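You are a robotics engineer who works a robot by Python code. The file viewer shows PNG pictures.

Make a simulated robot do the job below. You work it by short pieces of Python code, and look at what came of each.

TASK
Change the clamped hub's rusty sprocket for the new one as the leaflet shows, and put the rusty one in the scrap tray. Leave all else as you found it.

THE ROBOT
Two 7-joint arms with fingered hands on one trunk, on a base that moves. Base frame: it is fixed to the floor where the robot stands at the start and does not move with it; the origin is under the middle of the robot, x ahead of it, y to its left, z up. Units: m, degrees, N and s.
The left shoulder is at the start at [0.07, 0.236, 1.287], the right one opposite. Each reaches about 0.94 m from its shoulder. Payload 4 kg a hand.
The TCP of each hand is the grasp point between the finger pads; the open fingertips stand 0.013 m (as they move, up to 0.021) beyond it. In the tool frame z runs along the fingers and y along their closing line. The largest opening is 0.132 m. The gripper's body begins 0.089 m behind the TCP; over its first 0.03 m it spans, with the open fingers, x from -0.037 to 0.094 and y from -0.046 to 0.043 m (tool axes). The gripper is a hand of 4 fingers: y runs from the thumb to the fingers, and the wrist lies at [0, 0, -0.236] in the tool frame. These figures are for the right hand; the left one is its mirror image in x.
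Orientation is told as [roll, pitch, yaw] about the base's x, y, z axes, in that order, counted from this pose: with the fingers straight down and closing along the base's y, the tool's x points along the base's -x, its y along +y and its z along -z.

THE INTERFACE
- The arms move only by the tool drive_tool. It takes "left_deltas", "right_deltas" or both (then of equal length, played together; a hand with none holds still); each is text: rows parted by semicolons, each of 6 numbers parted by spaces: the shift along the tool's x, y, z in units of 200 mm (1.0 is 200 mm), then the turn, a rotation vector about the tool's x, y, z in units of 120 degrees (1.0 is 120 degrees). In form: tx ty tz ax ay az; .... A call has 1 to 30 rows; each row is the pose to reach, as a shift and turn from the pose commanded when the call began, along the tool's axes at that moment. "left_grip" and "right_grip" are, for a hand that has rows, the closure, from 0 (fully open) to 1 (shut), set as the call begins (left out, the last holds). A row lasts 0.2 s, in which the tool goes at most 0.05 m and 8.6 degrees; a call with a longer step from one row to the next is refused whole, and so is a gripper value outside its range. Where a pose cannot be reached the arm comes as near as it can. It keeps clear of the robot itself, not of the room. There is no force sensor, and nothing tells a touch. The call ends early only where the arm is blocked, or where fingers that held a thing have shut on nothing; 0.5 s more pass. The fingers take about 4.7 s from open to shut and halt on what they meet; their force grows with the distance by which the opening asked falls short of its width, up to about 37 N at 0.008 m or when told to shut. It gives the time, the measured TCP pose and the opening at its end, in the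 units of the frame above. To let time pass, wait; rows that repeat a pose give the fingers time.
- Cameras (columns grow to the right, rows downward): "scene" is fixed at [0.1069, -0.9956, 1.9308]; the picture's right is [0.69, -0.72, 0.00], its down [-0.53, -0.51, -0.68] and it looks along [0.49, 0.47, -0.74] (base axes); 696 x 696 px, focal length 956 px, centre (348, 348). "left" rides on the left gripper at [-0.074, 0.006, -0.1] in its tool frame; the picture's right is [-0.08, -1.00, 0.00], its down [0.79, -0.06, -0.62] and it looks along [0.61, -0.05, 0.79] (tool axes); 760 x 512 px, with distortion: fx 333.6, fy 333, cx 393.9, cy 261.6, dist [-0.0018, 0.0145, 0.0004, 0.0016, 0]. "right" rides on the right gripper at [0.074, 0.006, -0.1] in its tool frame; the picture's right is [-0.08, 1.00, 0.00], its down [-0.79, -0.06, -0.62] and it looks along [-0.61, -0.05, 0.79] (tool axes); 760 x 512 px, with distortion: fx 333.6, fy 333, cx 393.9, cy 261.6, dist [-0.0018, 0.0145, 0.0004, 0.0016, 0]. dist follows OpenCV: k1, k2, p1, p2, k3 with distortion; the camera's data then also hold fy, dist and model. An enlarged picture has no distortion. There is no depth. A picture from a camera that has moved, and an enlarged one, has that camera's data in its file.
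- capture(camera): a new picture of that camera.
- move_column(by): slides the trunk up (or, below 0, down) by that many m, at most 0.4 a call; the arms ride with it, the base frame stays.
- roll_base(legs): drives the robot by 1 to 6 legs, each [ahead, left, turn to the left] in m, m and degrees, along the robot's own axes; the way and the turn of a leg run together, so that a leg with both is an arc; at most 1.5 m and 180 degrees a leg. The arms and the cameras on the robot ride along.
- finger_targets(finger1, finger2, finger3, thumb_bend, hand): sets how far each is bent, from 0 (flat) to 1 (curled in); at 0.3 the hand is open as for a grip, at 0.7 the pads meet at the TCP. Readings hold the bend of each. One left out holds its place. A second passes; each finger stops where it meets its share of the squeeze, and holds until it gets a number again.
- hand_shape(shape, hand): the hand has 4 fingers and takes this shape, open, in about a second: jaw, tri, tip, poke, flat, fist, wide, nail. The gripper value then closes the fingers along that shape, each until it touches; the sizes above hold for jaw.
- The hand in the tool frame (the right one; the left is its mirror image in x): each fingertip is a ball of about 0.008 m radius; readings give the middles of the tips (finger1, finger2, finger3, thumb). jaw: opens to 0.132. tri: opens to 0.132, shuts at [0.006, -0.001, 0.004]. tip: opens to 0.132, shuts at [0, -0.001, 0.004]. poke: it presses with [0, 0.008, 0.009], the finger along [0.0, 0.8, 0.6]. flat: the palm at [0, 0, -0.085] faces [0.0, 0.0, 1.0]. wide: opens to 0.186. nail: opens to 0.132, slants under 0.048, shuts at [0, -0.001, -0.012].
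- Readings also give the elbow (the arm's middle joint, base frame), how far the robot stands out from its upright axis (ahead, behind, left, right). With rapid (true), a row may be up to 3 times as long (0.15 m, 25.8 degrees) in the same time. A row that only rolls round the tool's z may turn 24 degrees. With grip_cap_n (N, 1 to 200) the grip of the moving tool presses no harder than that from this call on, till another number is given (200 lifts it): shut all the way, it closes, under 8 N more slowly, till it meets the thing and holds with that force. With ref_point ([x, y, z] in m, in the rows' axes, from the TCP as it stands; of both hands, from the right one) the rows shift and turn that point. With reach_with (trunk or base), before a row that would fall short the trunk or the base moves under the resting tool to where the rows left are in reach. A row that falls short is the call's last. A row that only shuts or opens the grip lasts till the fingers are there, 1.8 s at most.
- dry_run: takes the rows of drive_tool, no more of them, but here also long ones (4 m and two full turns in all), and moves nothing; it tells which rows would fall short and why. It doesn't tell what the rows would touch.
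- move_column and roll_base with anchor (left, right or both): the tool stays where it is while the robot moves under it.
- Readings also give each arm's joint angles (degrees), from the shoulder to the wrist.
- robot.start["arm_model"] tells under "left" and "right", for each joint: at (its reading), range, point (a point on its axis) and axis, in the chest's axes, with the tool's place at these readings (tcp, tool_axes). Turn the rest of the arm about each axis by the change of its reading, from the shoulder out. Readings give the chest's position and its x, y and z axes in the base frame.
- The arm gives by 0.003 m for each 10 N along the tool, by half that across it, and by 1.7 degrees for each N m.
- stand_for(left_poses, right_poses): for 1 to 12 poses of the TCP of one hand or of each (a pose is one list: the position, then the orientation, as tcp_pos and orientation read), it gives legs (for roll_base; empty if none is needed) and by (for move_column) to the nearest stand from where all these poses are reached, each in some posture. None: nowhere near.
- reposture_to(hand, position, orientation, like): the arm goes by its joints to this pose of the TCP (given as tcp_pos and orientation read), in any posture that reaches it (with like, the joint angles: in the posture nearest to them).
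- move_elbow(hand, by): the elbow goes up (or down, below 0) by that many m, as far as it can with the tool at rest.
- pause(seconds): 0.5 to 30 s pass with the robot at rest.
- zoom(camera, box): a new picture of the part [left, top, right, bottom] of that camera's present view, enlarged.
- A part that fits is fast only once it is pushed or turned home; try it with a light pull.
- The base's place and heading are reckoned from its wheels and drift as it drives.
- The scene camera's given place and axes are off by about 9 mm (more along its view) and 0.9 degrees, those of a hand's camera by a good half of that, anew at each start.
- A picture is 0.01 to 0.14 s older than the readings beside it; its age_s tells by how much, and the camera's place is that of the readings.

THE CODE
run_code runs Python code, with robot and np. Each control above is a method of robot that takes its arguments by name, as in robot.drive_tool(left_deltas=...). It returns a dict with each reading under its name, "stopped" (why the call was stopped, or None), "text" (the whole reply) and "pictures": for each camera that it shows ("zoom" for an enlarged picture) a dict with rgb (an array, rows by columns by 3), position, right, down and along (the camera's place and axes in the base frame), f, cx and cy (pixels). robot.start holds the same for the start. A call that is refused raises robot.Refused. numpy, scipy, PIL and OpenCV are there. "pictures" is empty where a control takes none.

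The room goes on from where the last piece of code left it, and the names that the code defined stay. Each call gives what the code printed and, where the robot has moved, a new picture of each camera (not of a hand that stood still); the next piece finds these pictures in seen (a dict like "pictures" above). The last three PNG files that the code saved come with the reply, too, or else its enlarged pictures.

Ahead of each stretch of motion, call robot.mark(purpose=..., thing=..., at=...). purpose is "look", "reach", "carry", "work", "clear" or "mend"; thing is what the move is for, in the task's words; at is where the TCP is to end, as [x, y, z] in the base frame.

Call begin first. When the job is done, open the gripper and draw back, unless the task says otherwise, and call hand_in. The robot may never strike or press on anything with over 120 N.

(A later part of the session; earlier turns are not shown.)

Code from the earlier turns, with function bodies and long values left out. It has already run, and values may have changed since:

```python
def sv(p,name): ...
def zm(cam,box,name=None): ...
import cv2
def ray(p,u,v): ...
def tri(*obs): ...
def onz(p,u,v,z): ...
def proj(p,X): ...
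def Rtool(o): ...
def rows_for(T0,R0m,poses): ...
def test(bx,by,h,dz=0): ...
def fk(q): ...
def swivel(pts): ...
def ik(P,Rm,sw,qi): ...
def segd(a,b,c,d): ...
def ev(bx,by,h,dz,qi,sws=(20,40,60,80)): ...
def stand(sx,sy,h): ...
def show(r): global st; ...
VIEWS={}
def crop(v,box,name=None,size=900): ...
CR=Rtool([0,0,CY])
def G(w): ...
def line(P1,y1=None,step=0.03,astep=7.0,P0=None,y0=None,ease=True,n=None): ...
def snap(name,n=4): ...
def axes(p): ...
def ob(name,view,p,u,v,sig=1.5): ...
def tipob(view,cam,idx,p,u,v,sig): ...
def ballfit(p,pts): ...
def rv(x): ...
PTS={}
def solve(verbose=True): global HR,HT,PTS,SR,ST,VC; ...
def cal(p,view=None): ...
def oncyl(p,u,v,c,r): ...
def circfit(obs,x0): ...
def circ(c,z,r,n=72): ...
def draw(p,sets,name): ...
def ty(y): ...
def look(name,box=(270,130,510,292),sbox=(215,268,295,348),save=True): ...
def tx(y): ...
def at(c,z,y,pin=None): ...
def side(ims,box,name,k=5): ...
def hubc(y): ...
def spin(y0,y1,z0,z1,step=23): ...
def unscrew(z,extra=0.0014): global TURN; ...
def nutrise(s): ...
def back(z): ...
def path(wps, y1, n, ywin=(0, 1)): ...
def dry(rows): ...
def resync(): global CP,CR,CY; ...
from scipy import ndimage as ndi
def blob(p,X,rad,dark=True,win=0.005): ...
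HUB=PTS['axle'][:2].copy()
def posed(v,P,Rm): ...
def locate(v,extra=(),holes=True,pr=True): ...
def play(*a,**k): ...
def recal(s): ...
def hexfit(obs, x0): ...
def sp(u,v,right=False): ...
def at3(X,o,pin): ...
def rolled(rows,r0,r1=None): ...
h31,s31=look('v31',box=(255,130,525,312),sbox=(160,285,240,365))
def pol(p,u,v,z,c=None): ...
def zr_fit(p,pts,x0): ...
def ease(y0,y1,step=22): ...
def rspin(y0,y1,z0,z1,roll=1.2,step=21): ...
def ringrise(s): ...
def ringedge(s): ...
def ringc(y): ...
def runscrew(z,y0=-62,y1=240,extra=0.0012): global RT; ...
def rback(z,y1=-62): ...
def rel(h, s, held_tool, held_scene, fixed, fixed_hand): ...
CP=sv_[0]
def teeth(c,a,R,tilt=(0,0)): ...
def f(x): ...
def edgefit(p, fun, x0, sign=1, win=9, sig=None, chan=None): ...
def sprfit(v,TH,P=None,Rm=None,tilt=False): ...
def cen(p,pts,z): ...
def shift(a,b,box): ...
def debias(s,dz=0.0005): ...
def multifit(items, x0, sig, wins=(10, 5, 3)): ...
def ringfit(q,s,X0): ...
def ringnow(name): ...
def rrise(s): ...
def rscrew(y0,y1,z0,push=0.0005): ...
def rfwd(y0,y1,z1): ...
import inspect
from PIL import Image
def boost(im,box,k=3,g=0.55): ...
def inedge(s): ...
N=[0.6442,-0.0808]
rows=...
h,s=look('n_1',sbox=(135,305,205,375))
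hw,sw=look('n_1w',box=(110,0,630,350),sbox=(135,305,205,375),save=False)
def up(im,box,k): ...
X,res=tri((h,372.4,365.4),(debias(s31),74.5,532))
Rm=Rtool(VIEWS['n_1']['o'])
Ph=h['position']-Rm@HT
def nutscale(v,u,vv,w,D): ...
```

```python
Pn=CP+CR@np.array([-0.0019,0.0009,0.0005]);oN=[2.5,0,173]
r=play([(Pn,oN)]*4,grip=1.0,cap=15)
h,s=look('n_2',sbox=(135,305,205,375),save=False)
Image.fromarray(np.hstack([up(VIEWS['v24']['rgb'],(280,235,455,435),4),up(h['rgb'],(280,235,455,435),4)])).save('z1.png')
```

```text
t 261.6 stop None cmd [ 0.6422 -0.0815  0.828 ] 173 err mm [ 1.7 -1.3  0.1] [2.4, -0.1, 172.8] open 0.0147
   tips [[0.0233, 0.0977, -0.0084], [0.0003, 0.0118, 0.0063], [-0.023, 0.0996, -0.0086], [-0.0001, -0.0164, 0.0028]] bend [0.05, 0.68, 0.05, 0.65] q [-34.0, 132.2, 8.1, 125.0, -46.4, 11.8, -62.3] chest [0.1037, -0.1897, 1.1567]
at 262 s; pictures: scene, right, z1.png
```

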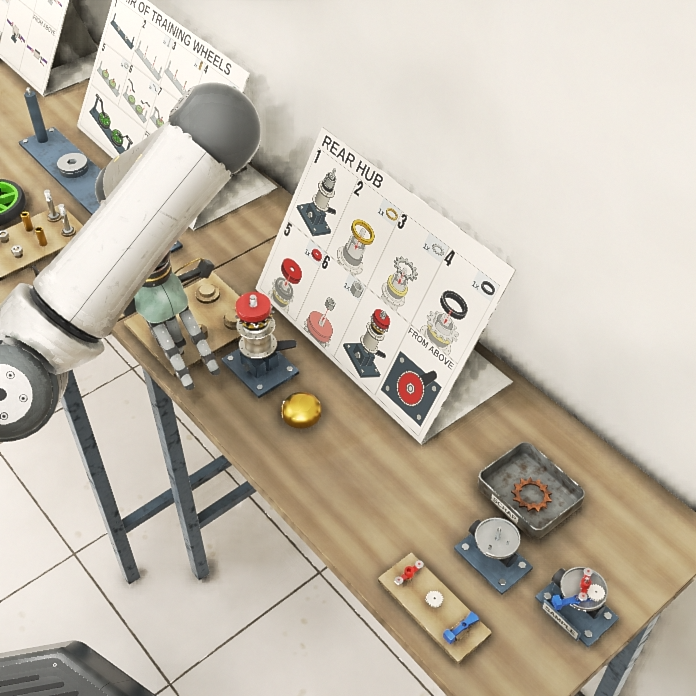

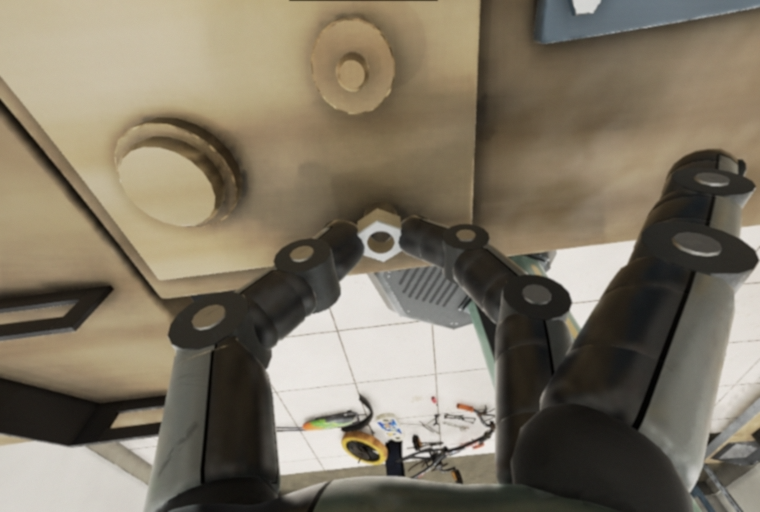

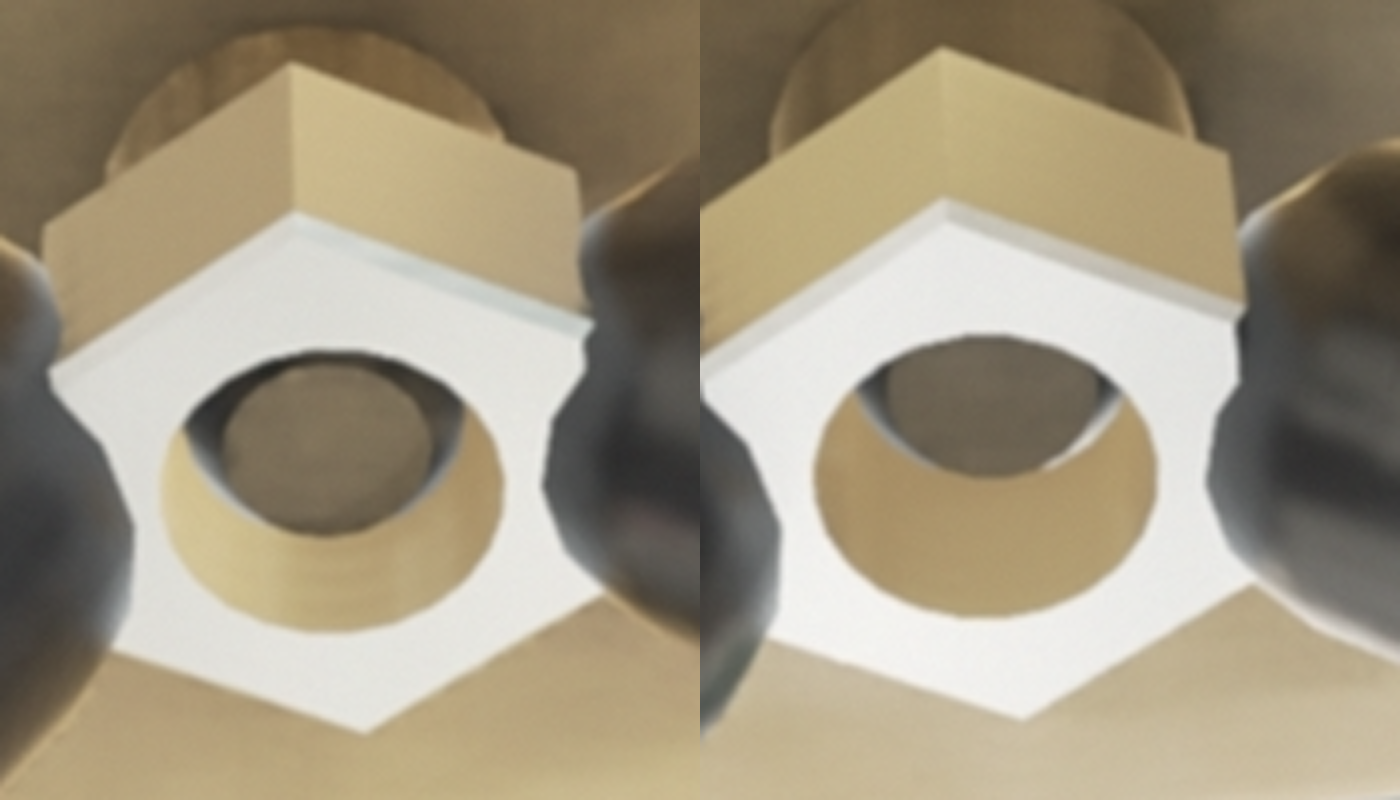

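```python
pinN2=np.array([0.0003,-0.0017,0.0108]);oH=[2.5,0,243]
Pe,_=at3([*ringc(243),0.9600],oH,pinN2)
robot.mark(purpose='carry',thing='axle nut, onto the axle',at=[float(Pe[0]),float(Pe[1]),0.957])
rows=rolled(path([(0.06,[*CP[:2],0.834]),(0.14,[*CP[:2],0.853]),(0.44,[0.648,-0.089,0.978]),(0.70,[0.712,-0.176,0.990]),(0.88,[*Pe[:2],0.983]),(1.0,Pe)],243,18,(0.3,0.88)),2.5,2.5)
dry(rows)
r=play(rows)
h,s=look('n_3')
```

```text
max step 0.031, 7.4 deg
every row is in reach
t 265.8 stop None cmd [ 0.7295 -0.2004  0.9709] 243.0 err mm [-1.7 -1.2 -0.1] [2.4, -0.3, -117.5] open 0.0143
   tips [[0.0226, 0.0826, 0.0014], [0.0003, 0.0118, 0.0063], [-0.0221, 0.0837, 0.0018], [-0.0001, -0.0164, 0.0028]] bend [0.22, 0.68, 0.18, 0.65] q [8.3, 129.7, -17.8, 119.6, -64.0, 27.9, -160.2] chest [0.1033, -0.1911, 1.1557]
at 266 s; pictures: scene, right, z1.png, z2.png
```

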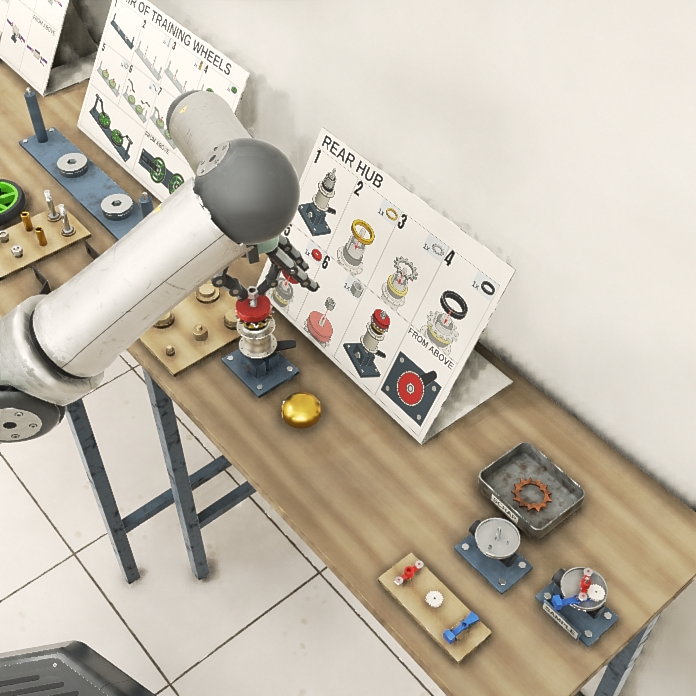

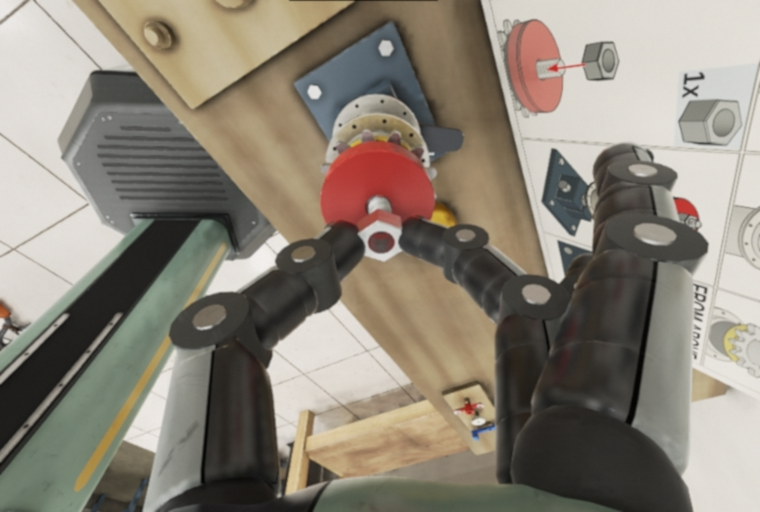

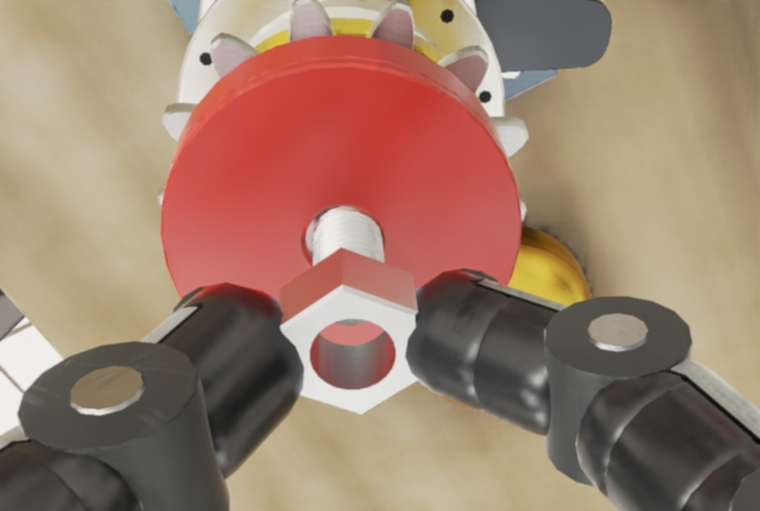

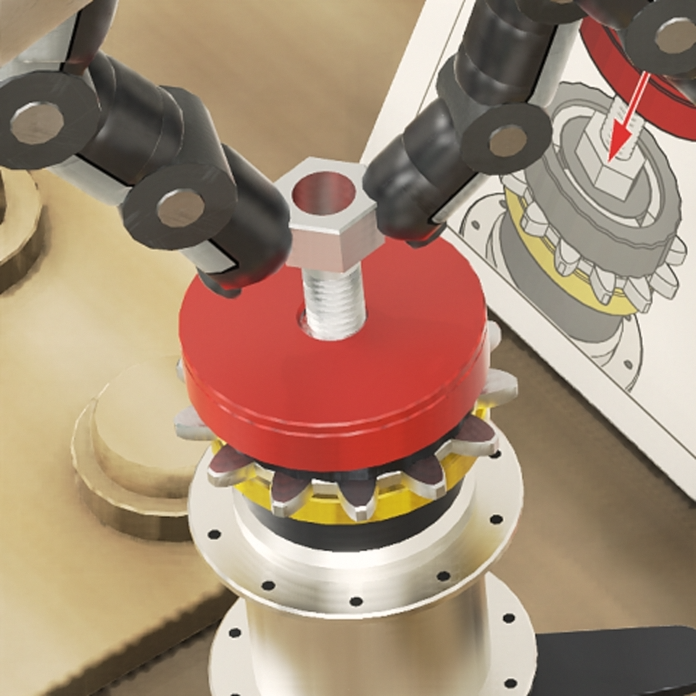

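```python
def fit_hole(p,u,v,r,cond):
    im=p['rgb'].astype(float);m=cond(im);yy,xx=np.mgrid[:m.shape[0],:m.shape[1]];m&=((xx-u)**2+(yy-v)**2<r*r)
    L,n=ndi.label(ndi.binary_fill_holes(ndi.binary_closing(m,iterations=2)));mm=(L==L[int(v),int(u)]).astype(np.uint8)
    cs,_=cv2.findContours(mm,cv2.RETR_EXTERNAL,cv2.CHAIN_APPROX_NONE);return cv2.fitEllipse(cv2.convexHull(cs[0]))
hw,_=look('n_3w',box=(200,20,560,263),save=False)
qw=locate(VIEWS['n_3w']);q=posed(VIEWS['n_3'],qw['P'],qw['Rm']);sd=debias(s)
eh=fit_hole(h,353,354,46,lambda im:im[...,1]<175);es=fit_hole(s,324,192,35,lambda im:im[...,1]<160);print(eh,es)
X,res=tri((q,*eh[0]),(sd,*es[0]));print(X,res,(X[:2]-HUB)*1000,'in tool',q['Rm'].T@(X-q['P'])*1000)
def hexp(c,z,yaw,R=0.0098): a=np.radians(yaw+60*np.arange(6));return np.c_[c[0]+R*np.cos(a),c[1]+R*np.sin(a),np.full(6,z)]
sets=[circ(X,X[2],0.0053,24),hexp(X,X[2]-0.009,243),circ(HUB,0.9425,0.00485,24),circ(HUB,0.9572,0.0038,24),circ(HUB,0.950,0.00485,24)]
draw(q,sets,'a.png');draw(sd,sets,'b.png')
A=np.array(Image.open('a.png'));B=np.array(Image.open('b.png'))
Image.fromarray(np.hstack([up(A,(265,190,440,430),4),up(B,(245,130,420,370),4)])).save('z1.png')
import os;os.remove('a.png');os.remove('b.png')
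```

```text
n 7 res 2.1 P [ 0.7293 -0.2007  0.9708] P-cmd [-0.2 -0.3 -0. ] rot [-0.19  0.2  -0.54] axle in tool [ 1.3 -2.1 13.6]
((352.24908447265625, 353.97369384765625), (70.74938201904297, 86.54937744140625), 87.90074920654297) ((323.2791442871094, 193.00265502929688), (43.93532943725586, 64.35166931152344), 84.82270812988281)
[ 0.7287 -0.1987  0.9704] [0.0001, 0.0001] [0.1476 0.2305] in tool [ 1.4996 -1.4754  0.3952]
at 266 s; pictures: z1.png
```

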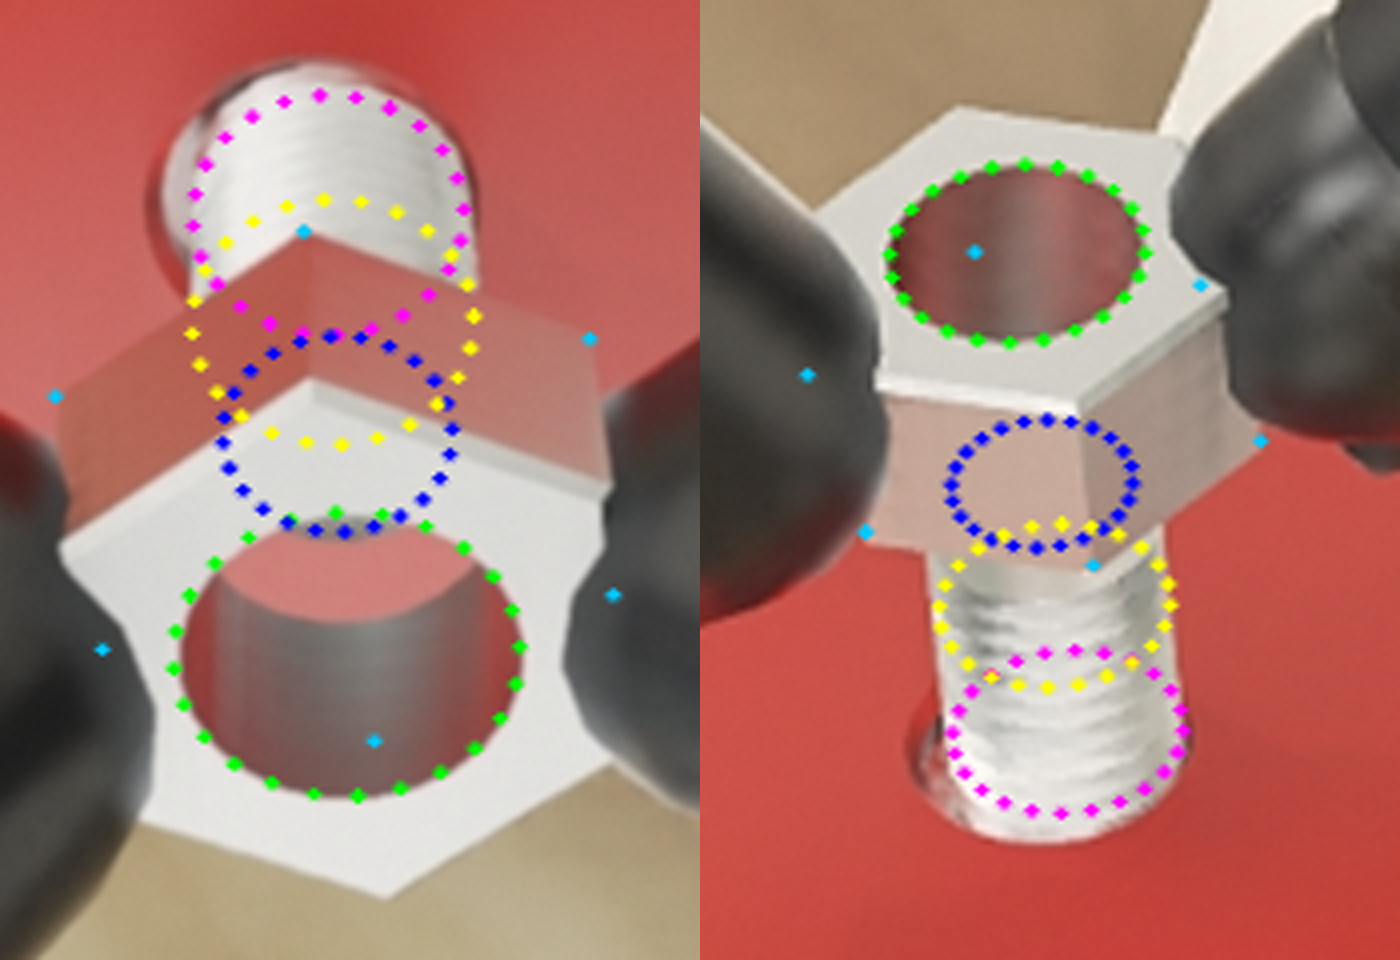

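```python
c=CP[:2]+[0.0,-0.0002]
r=play([([*c,z],oH) for z in (0.969,0.967,0.965,0.9625,0.960,0.958,0.9568)])
h,s=look('n_4')
print(nutrise(s))
```

```text
t 267.4 stop None cmd [ 0.7295 -0.2006  0.9568] 243 err mm [ 0.8 -0.8  0.6] [2.4, -0.3, -117.5] open 0.0143
   tips [[0.0226, 0.0826, 0.0014], [0.0003, 0.0118, 0.0063], [-0.0221, 0.0837, 0.0018], [-0.0001, -0.0164, 0.0028]] bend [0.22, 0.68, 0.18, 0.65] q [7.5, 128.4, -18.5, 120.0, -63.2, 25.8, -159.7] chest [0.1033, -0.191, 1.1557]
(np.float64(4.67), 3, 0.92)
at 268 s; pictures: scene, right, z1.png, z2.png
```

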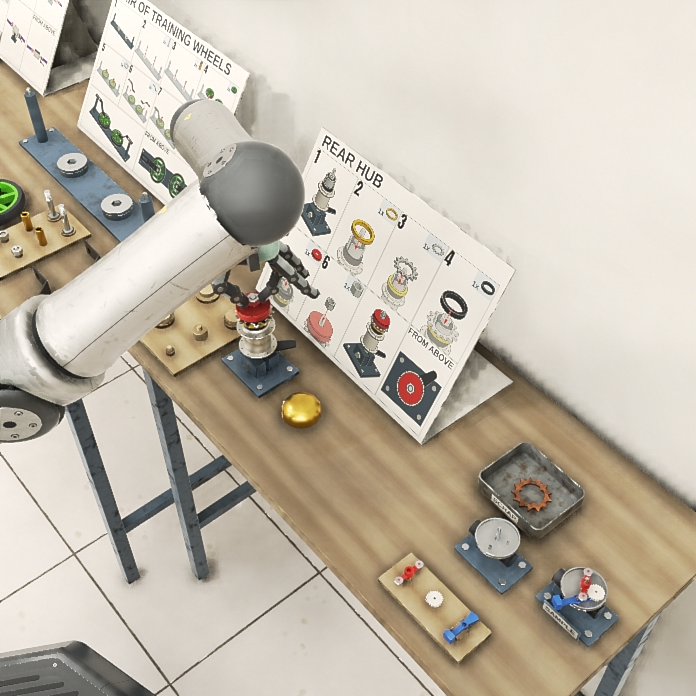

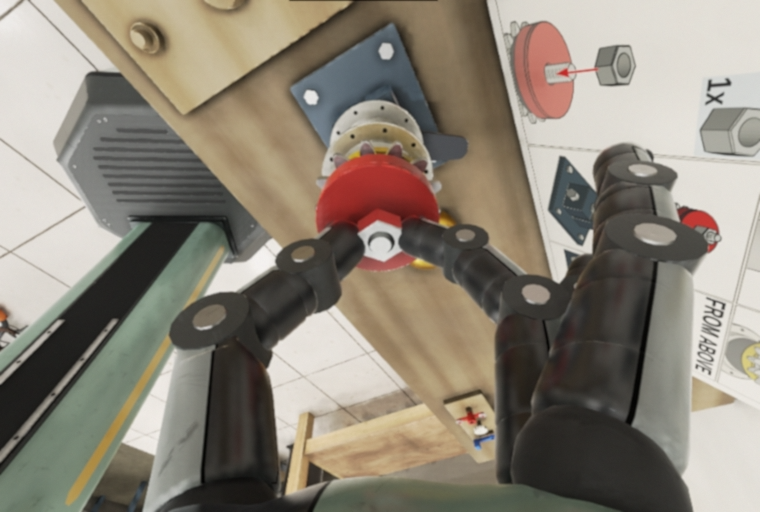

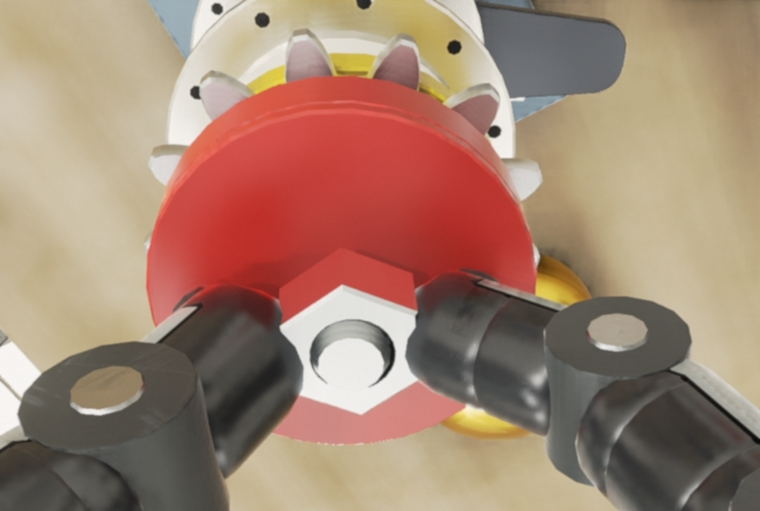

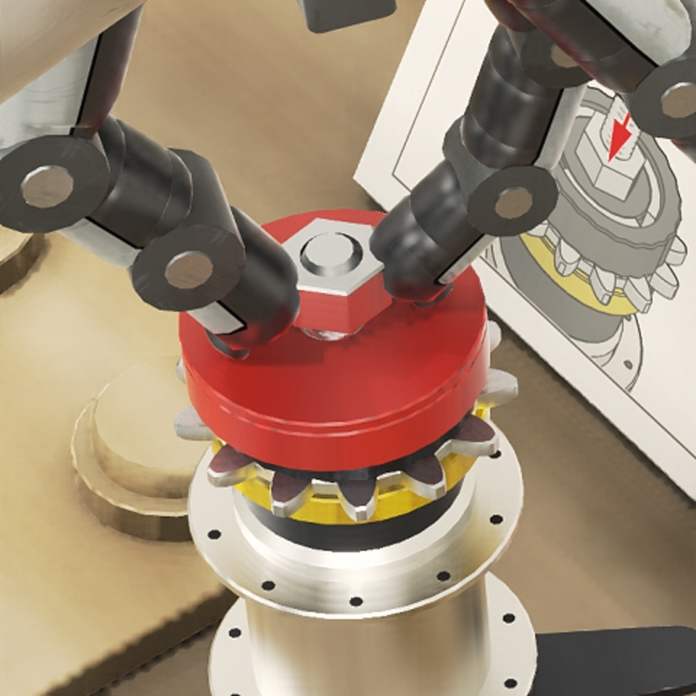

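```python
pinS=np.array([0.0003,-0.0013,0.0042])   # pinch centre at ball height
cN=(CP+CR@np.array([0.0003,-0.0017,0.0042]))[:2];print(cN,ringc(243))
r=play([at3([*cN,z],oH,pinS) for z in (0.9526,0.9536)],grip=G(0.022))
h,s=look('n_5')
print(nutrise(s))
```

```text
[ 0.7283 -0.1996] [ 0.7285 -0.1995]
t 269.2 stop None cmd [ 0.7291 -0.2004  0.9579] 243 err mm [ 0.7  0.2 -0.1] [2.4, -0.3, -117.5] open 0.0251
   tips [[0.0229, 0.0887, -0.0006], [0.0006, 0.018, 0.0047], [-0.023, 0.0881, -0.0005], [-0.0006, -0.0225, 0.0031]] bend [0.15, 0.64, 0.15, 0.62] q [7.5, 128.5, -18.4, 120.0, -63.2, 26.0, -159.7] chest [0.1033, -0.1911, 1.1557]
(np.float64(3.25), 3, 0.93)
at 269 s; pictures: scene, right, z1.png, z2.png
```

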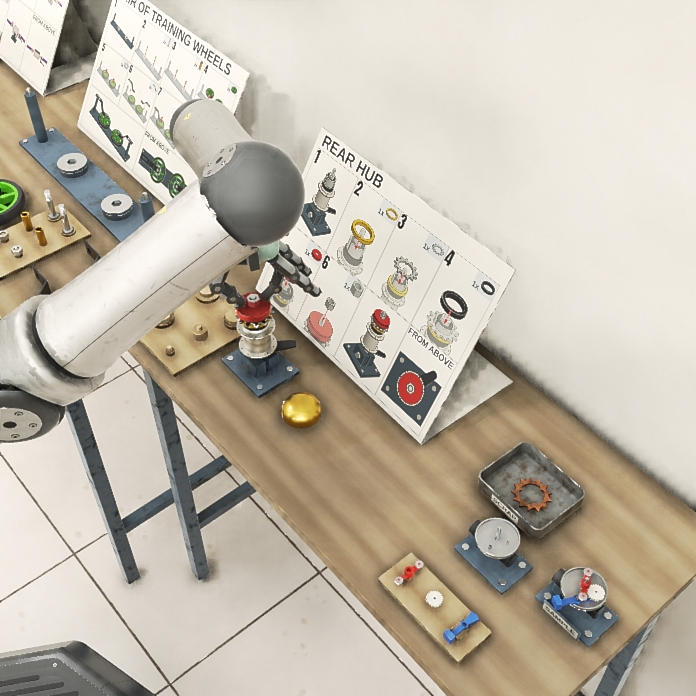

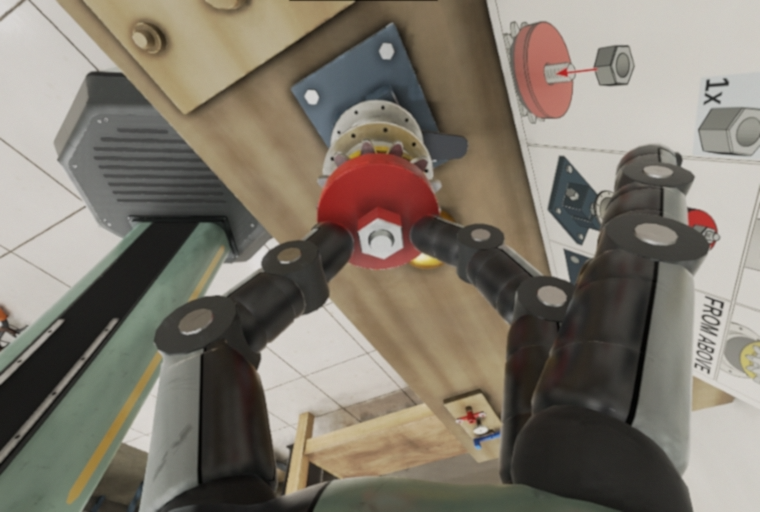

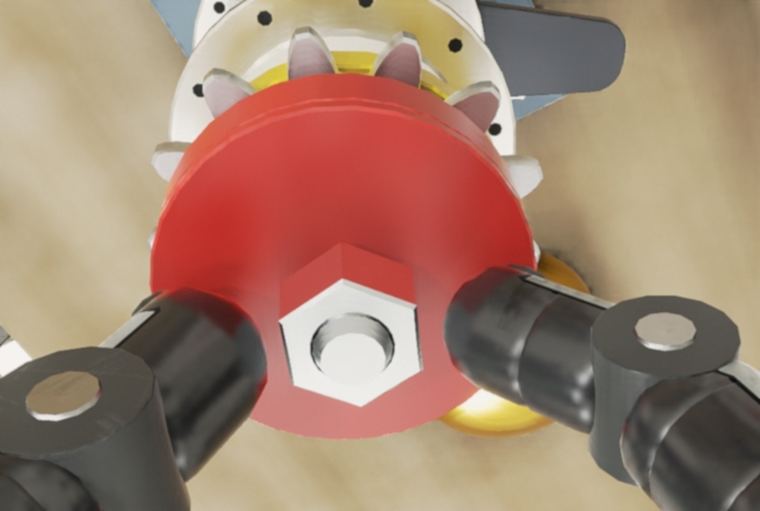

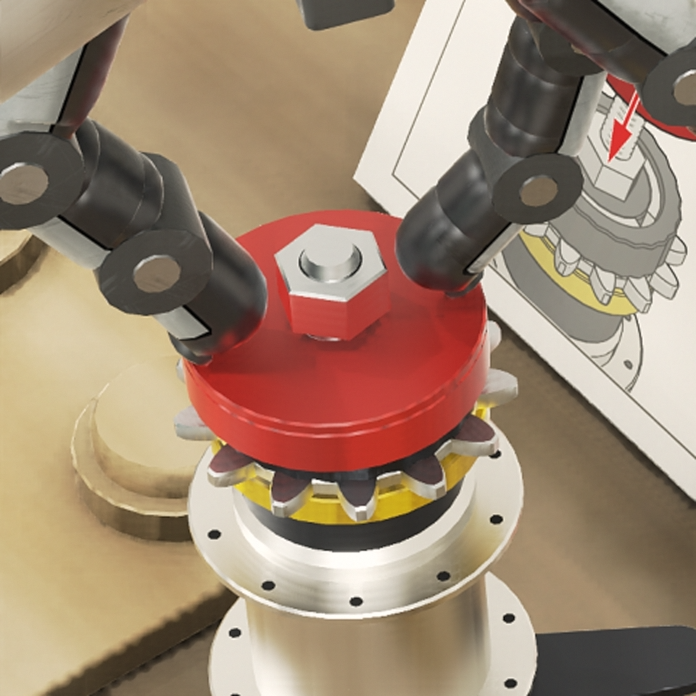

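```python
def nspin(y0,y1,z0,z1,r0,r1,step=21):
    return [at3([*ringc(y0+(y1-y0)*t),z0+(z1-z0)*t],[r0+(r1-r0)*t,0,y0+(y1-y0)*t],pinS) for t in ease(y0,y1,step)]
robot.mark(purpose='work',thing='axle nut, screwed down on the red cap',at=[0.7285,-0.1989,0.9565])
r=play([at3([*ringc(243),0.9536],oH,pinS)]*4+nspin(243,-58,0.9530,0.9521,2.5,1.0),grip=1.0,cap=15)
h,s=look('n_6')
print(nutrise(s))
```

```text
t 274.5 stop None cmd [ 0.7293 -0.1986  0.9563] -58.0 err mm [-0.4 -0.6  0.7] [0.8, 0.0, -58.1] open 0.0125
   tips [[0.0231, 0.0779, 0.0035], [-0.0008, 0.0136, 0.0051], [-0.0227, 0.0778, 0.0026], [-0.0003, -0.0157, 0.0029]] bend [0.26, 0.67, 0.27, 0.66] q [11.9, 122.1, -17.7, 118.4, -70.0, 24.8, 138.0] chest [0.1046, -0.1908, 1.156]
(np.float64(4.98), 19, 0.53)
at 275 s; pictures: scene, right, z1.png, z2.png
```

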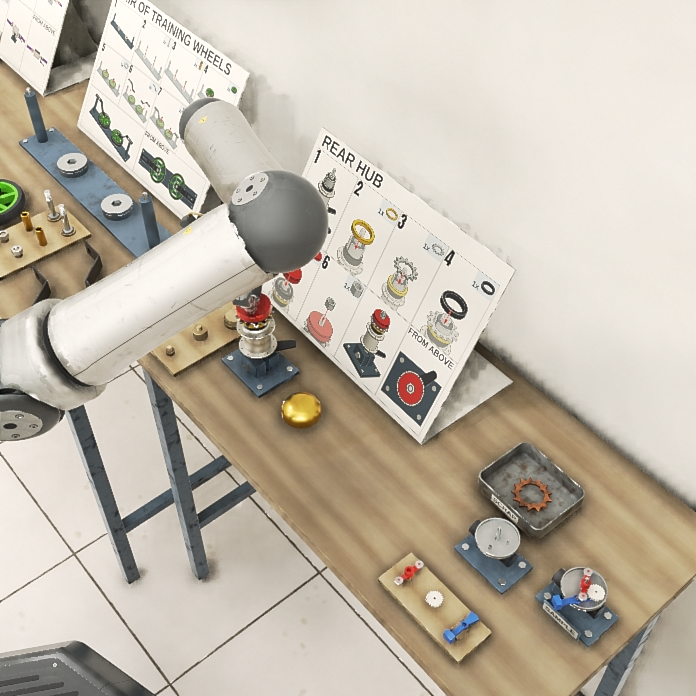

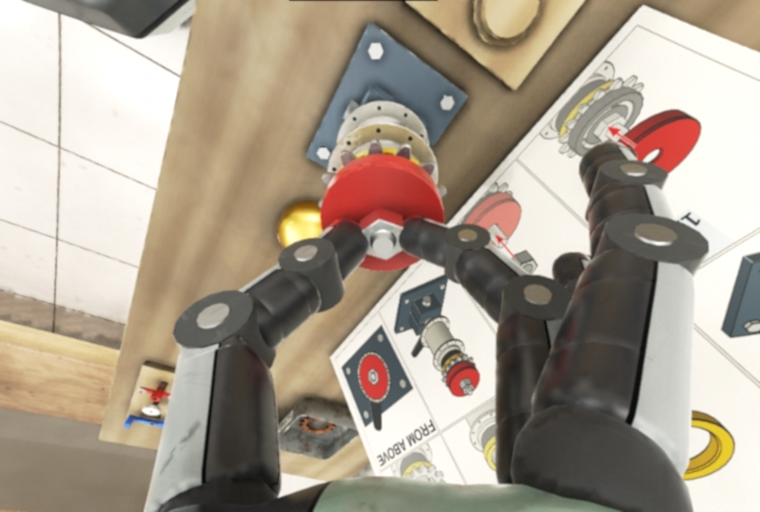

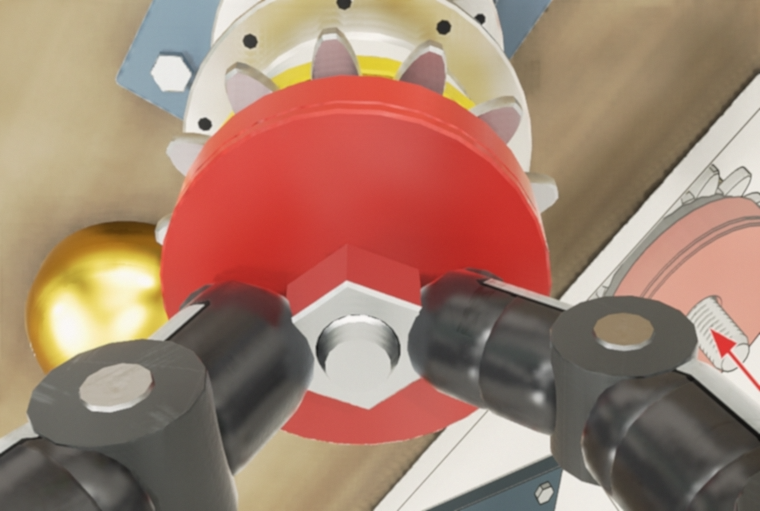

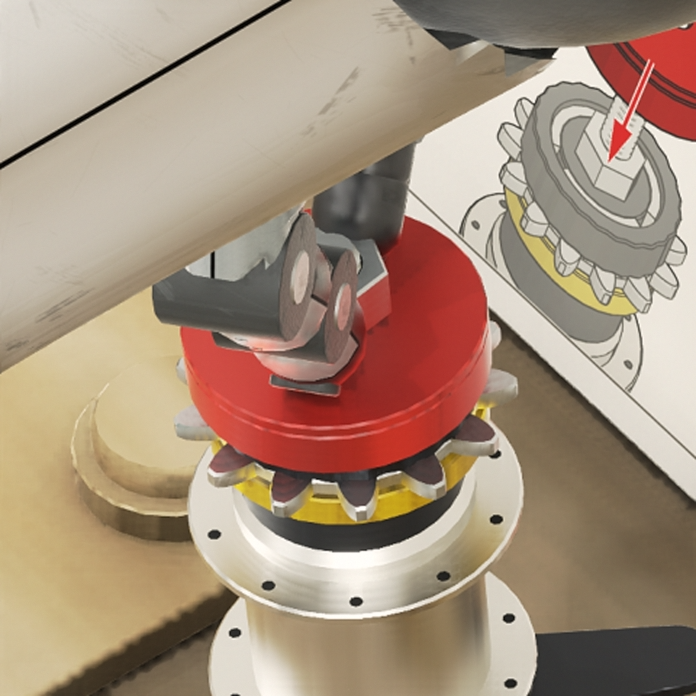

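```python
pinS=np.array([0.0003,-0.0010,0.0042])
def nback(y0,y1,z1,roll=1.0):
    return play([at3([*ringc(y0),0.9532],[roll,0,y0],pinS)]*2+nspin(y0,y1,0.9533,z1,roll,roll),grip=G(0.026),quiet=True)
def nscrew(y0,y1,z0,z1,roll=1.0):
    return play([at3([*ringc(y0),z0],[roll,0,y0],pinS)]*4+nspin(y0,y1,z0-0.0003,z1,roll,roll),grip=1.0,cap=15)
r=nback(-58,242,0.9532)
h,s=look('n_7')
print(nutrise(s))
```

```text
t 278.6 stop None cmd [ 0.7292 -0.2002  0.9574] 242.0 err mm [-0.5 -1.1  0.7] [0.8, -0.4, -118.0] open 0.0283
(np.float64(2.39), 3, 0.95)
at 279 s; pictures: scene, right, z1.png, z2.png
```

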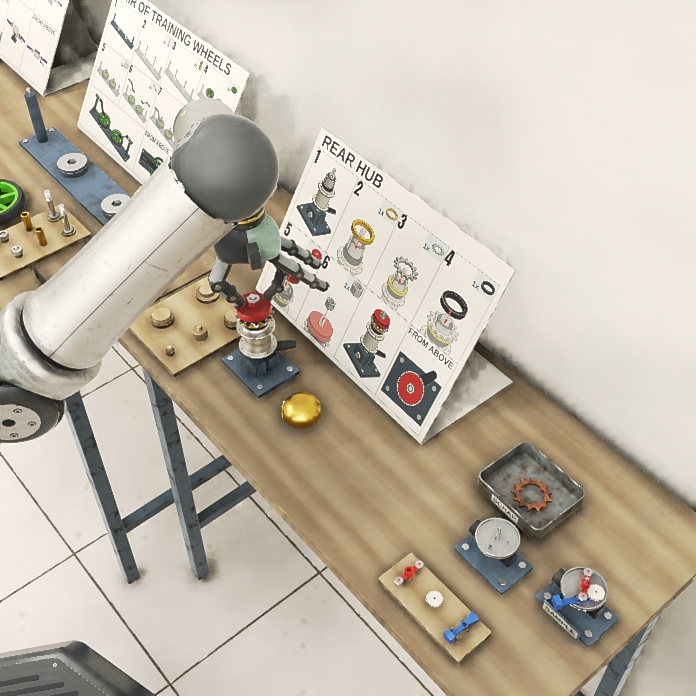

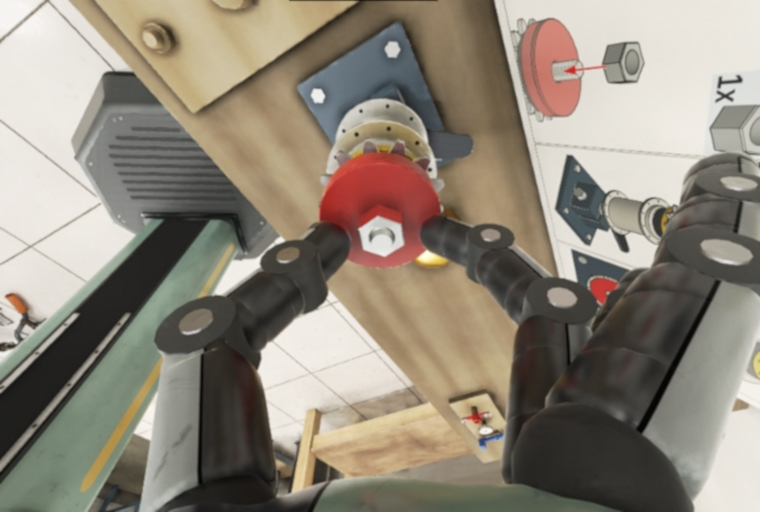

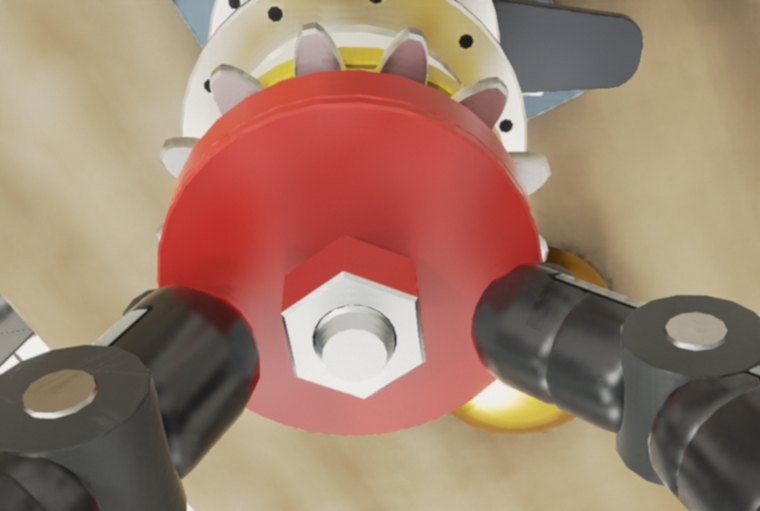

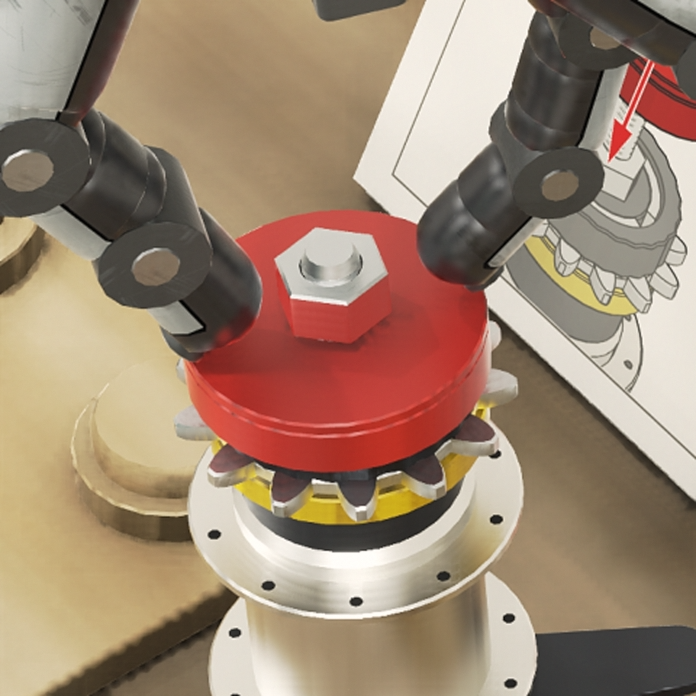

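```python
r=nscrew(242,-59,0.9526,0.9516)
h6,_=look('n_8a',save=False)
r=nback(-59,241,0.9529)
h,s=look('n_8')
print(nutrise(s));sv(h6,'z3.png')
```

```text
t 284.2 stop None cmd [ 0.729  -0.1987  0.9558] -59.0 err mm [ 1.5 -1.2  1.2] [0.9, 0.0, -59.3] open 0.014
   tips [[0.0224, 0.0774, 0.0042], [-0.0001, 0.0126, 0.0053], [-0.0234, 0.0828, 0.0019], [0.0003, -0.0174, 0.0029]] bend [0.26, 0.68, 0.21, 0.65] q [11.8, 121.6, -17.3, 118.3, -70.7, 24.5, 139.2] chest [0.105, -0.1912, 1.1562]
t 288.2 stop None cmd [ 0.7292 -0.2003  0.9571] 241.0 err mm [ 0.1 -0.5 -0.7] [1.0, -0.5, -118.9] open 0.0271
(np.float64(1.52), 3, 0.96)
at 288 s; pictures: scene, z1.png, z2.png, z3.png
```

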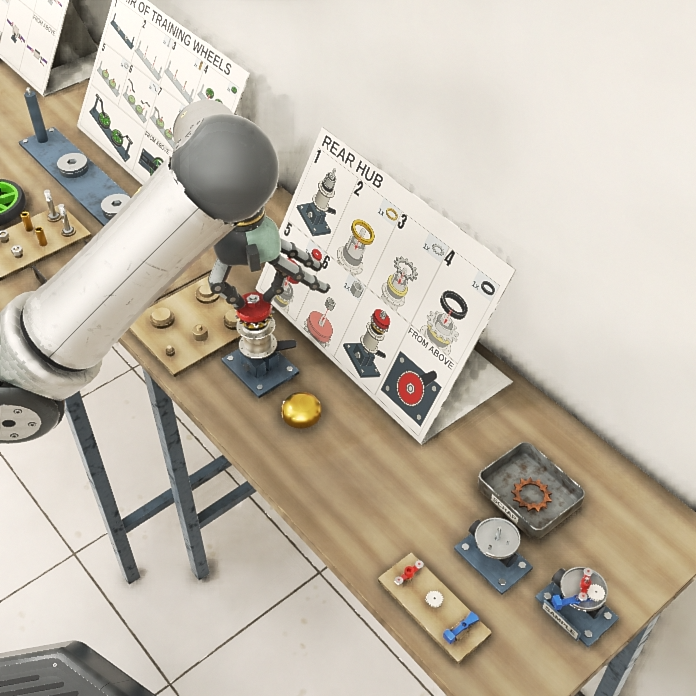

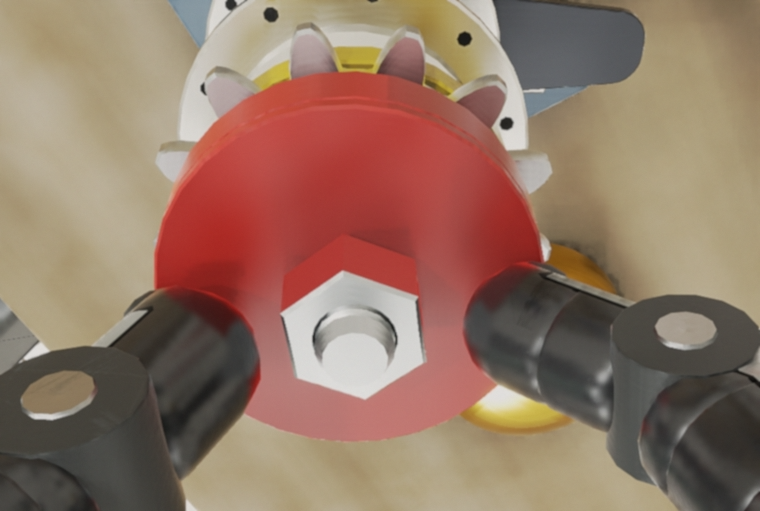

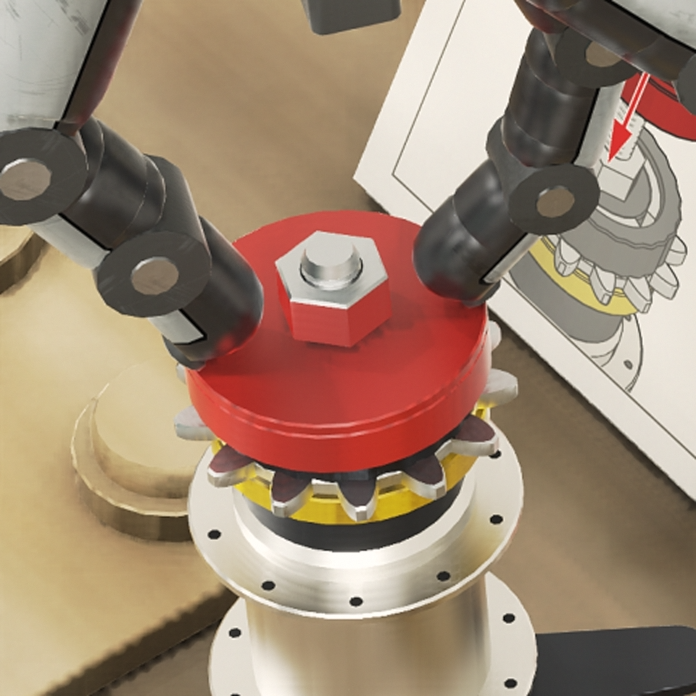

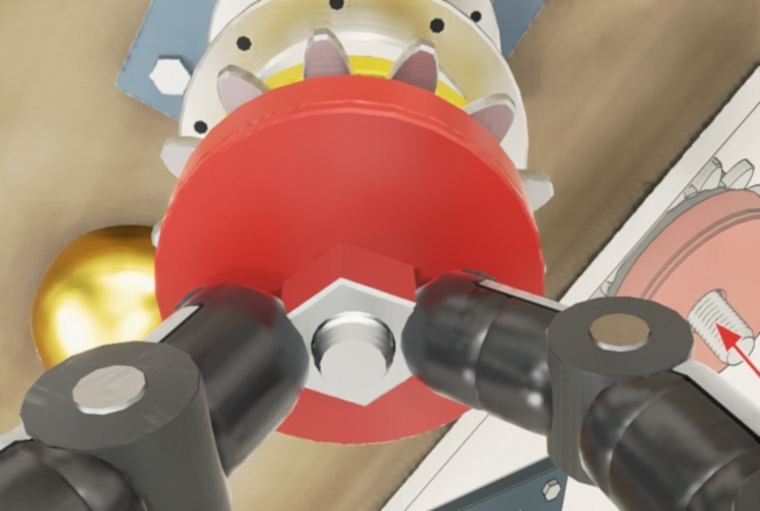

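```python
r=nscrew(241,-60,0.9521,0.9513)
h6,_=look('n_9a',save=False)
r=nback(-60,240,0.9526)
h,s=look('n_9')
print(nutrise(s));sv(h6,'z3.png')
```

```text
t 293.4 stop None cmd [ 0.729  -0.1987  0.9555] -60.0 err mm [ 0.4 -1.7  0.1] [0.7, -0.3, -60.3] open 0.0125
   tips [[0.0228, 0.0786, 0.0032], [0.0, 0.0126, 0.0047], [-0.0234, 0.0782, 0.0039], [0.0001, -0.0152, 0.0039]] bend [0.26, 0.67, 0.26, 0.66] q [11.5, 122.1, -17.2, 118.4, -70.5, 24.8, 140.3] chest [0.1042, -0.1913, 1.1567]
t 297.4 stop None cmd [ 0.7292 -0.2003  0.9568] 240.0 err mm [-1.1 -1.5  0.1] [0.8, -0.1, -120.1] open 0.0255
(np.float64(0.67), 4, 0.97)
at 297 s; pictures: scene, z1.png, z2.png, z3.png
```

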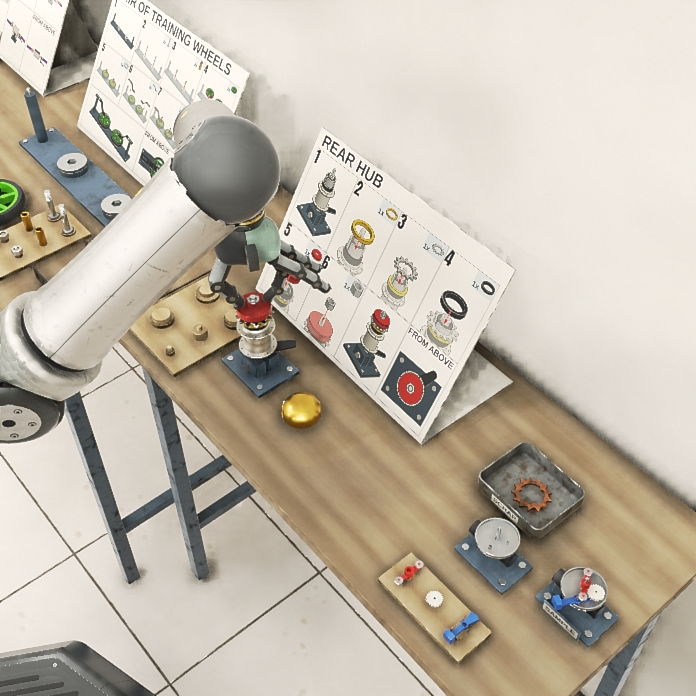

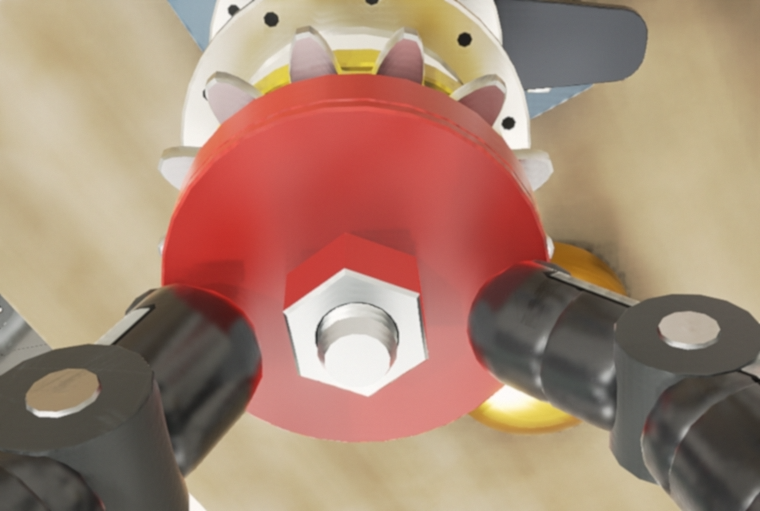

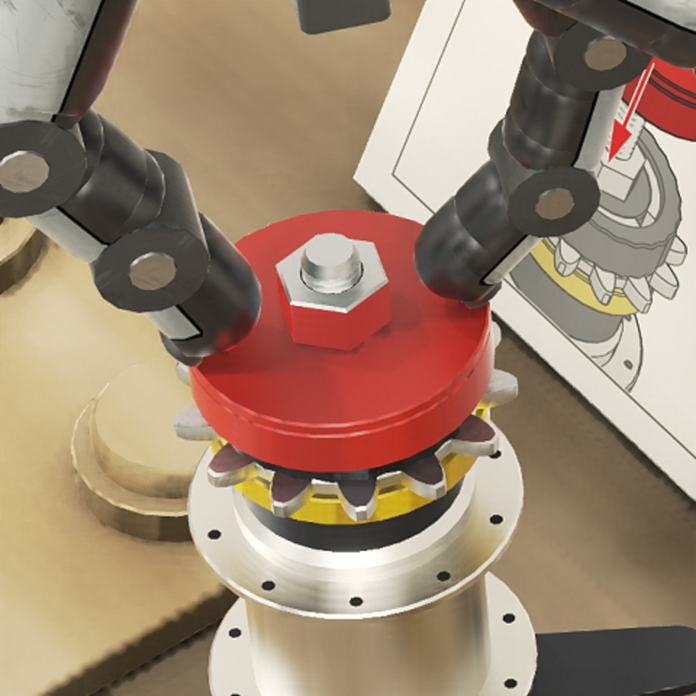

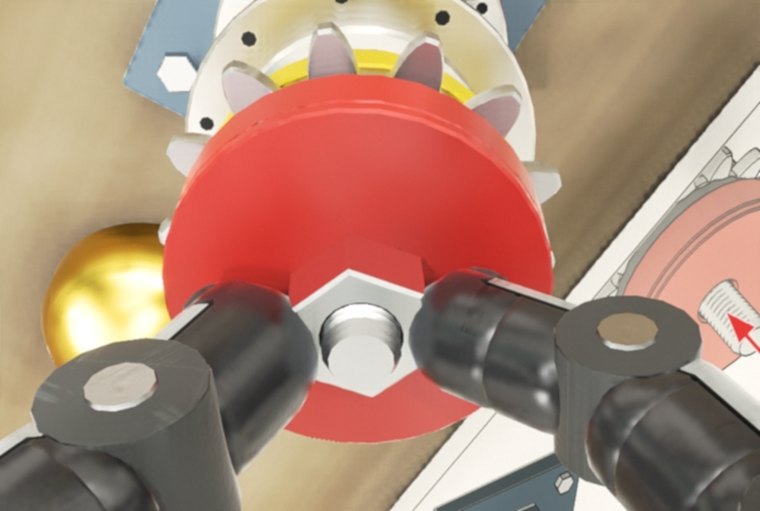

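```python
r=nscrew(240,-5,0.9519,0.9512)
h,s=look('n_10')
print(nutrise(s))
```

```text
t 302.0 stop None cmd [ 0.7287 -0.1983  0.9554] -5.0 err mm [-0.7 -1.   1.1] [0.5, 0.1, -5.2] open 0.0142
   tips [[0.0231, 0.078, 0.0045], [-0.0001, 0.0144, 0.0052], [-0.0233, 0.0779, 0.0032], [0.0002, -0.0156, 0.0032]] bend [0.26, 0.67, 0.26, 0.65] q [11.2, 123.2, -18.2, 118.1, -68.6, 26.2, 84.9] chest [0.1025, -0.191, 1.1566]
(np.float64(0.29), -18, 0.75)
at 302 s; pictures: scene, right, z1.png, z2.png
```

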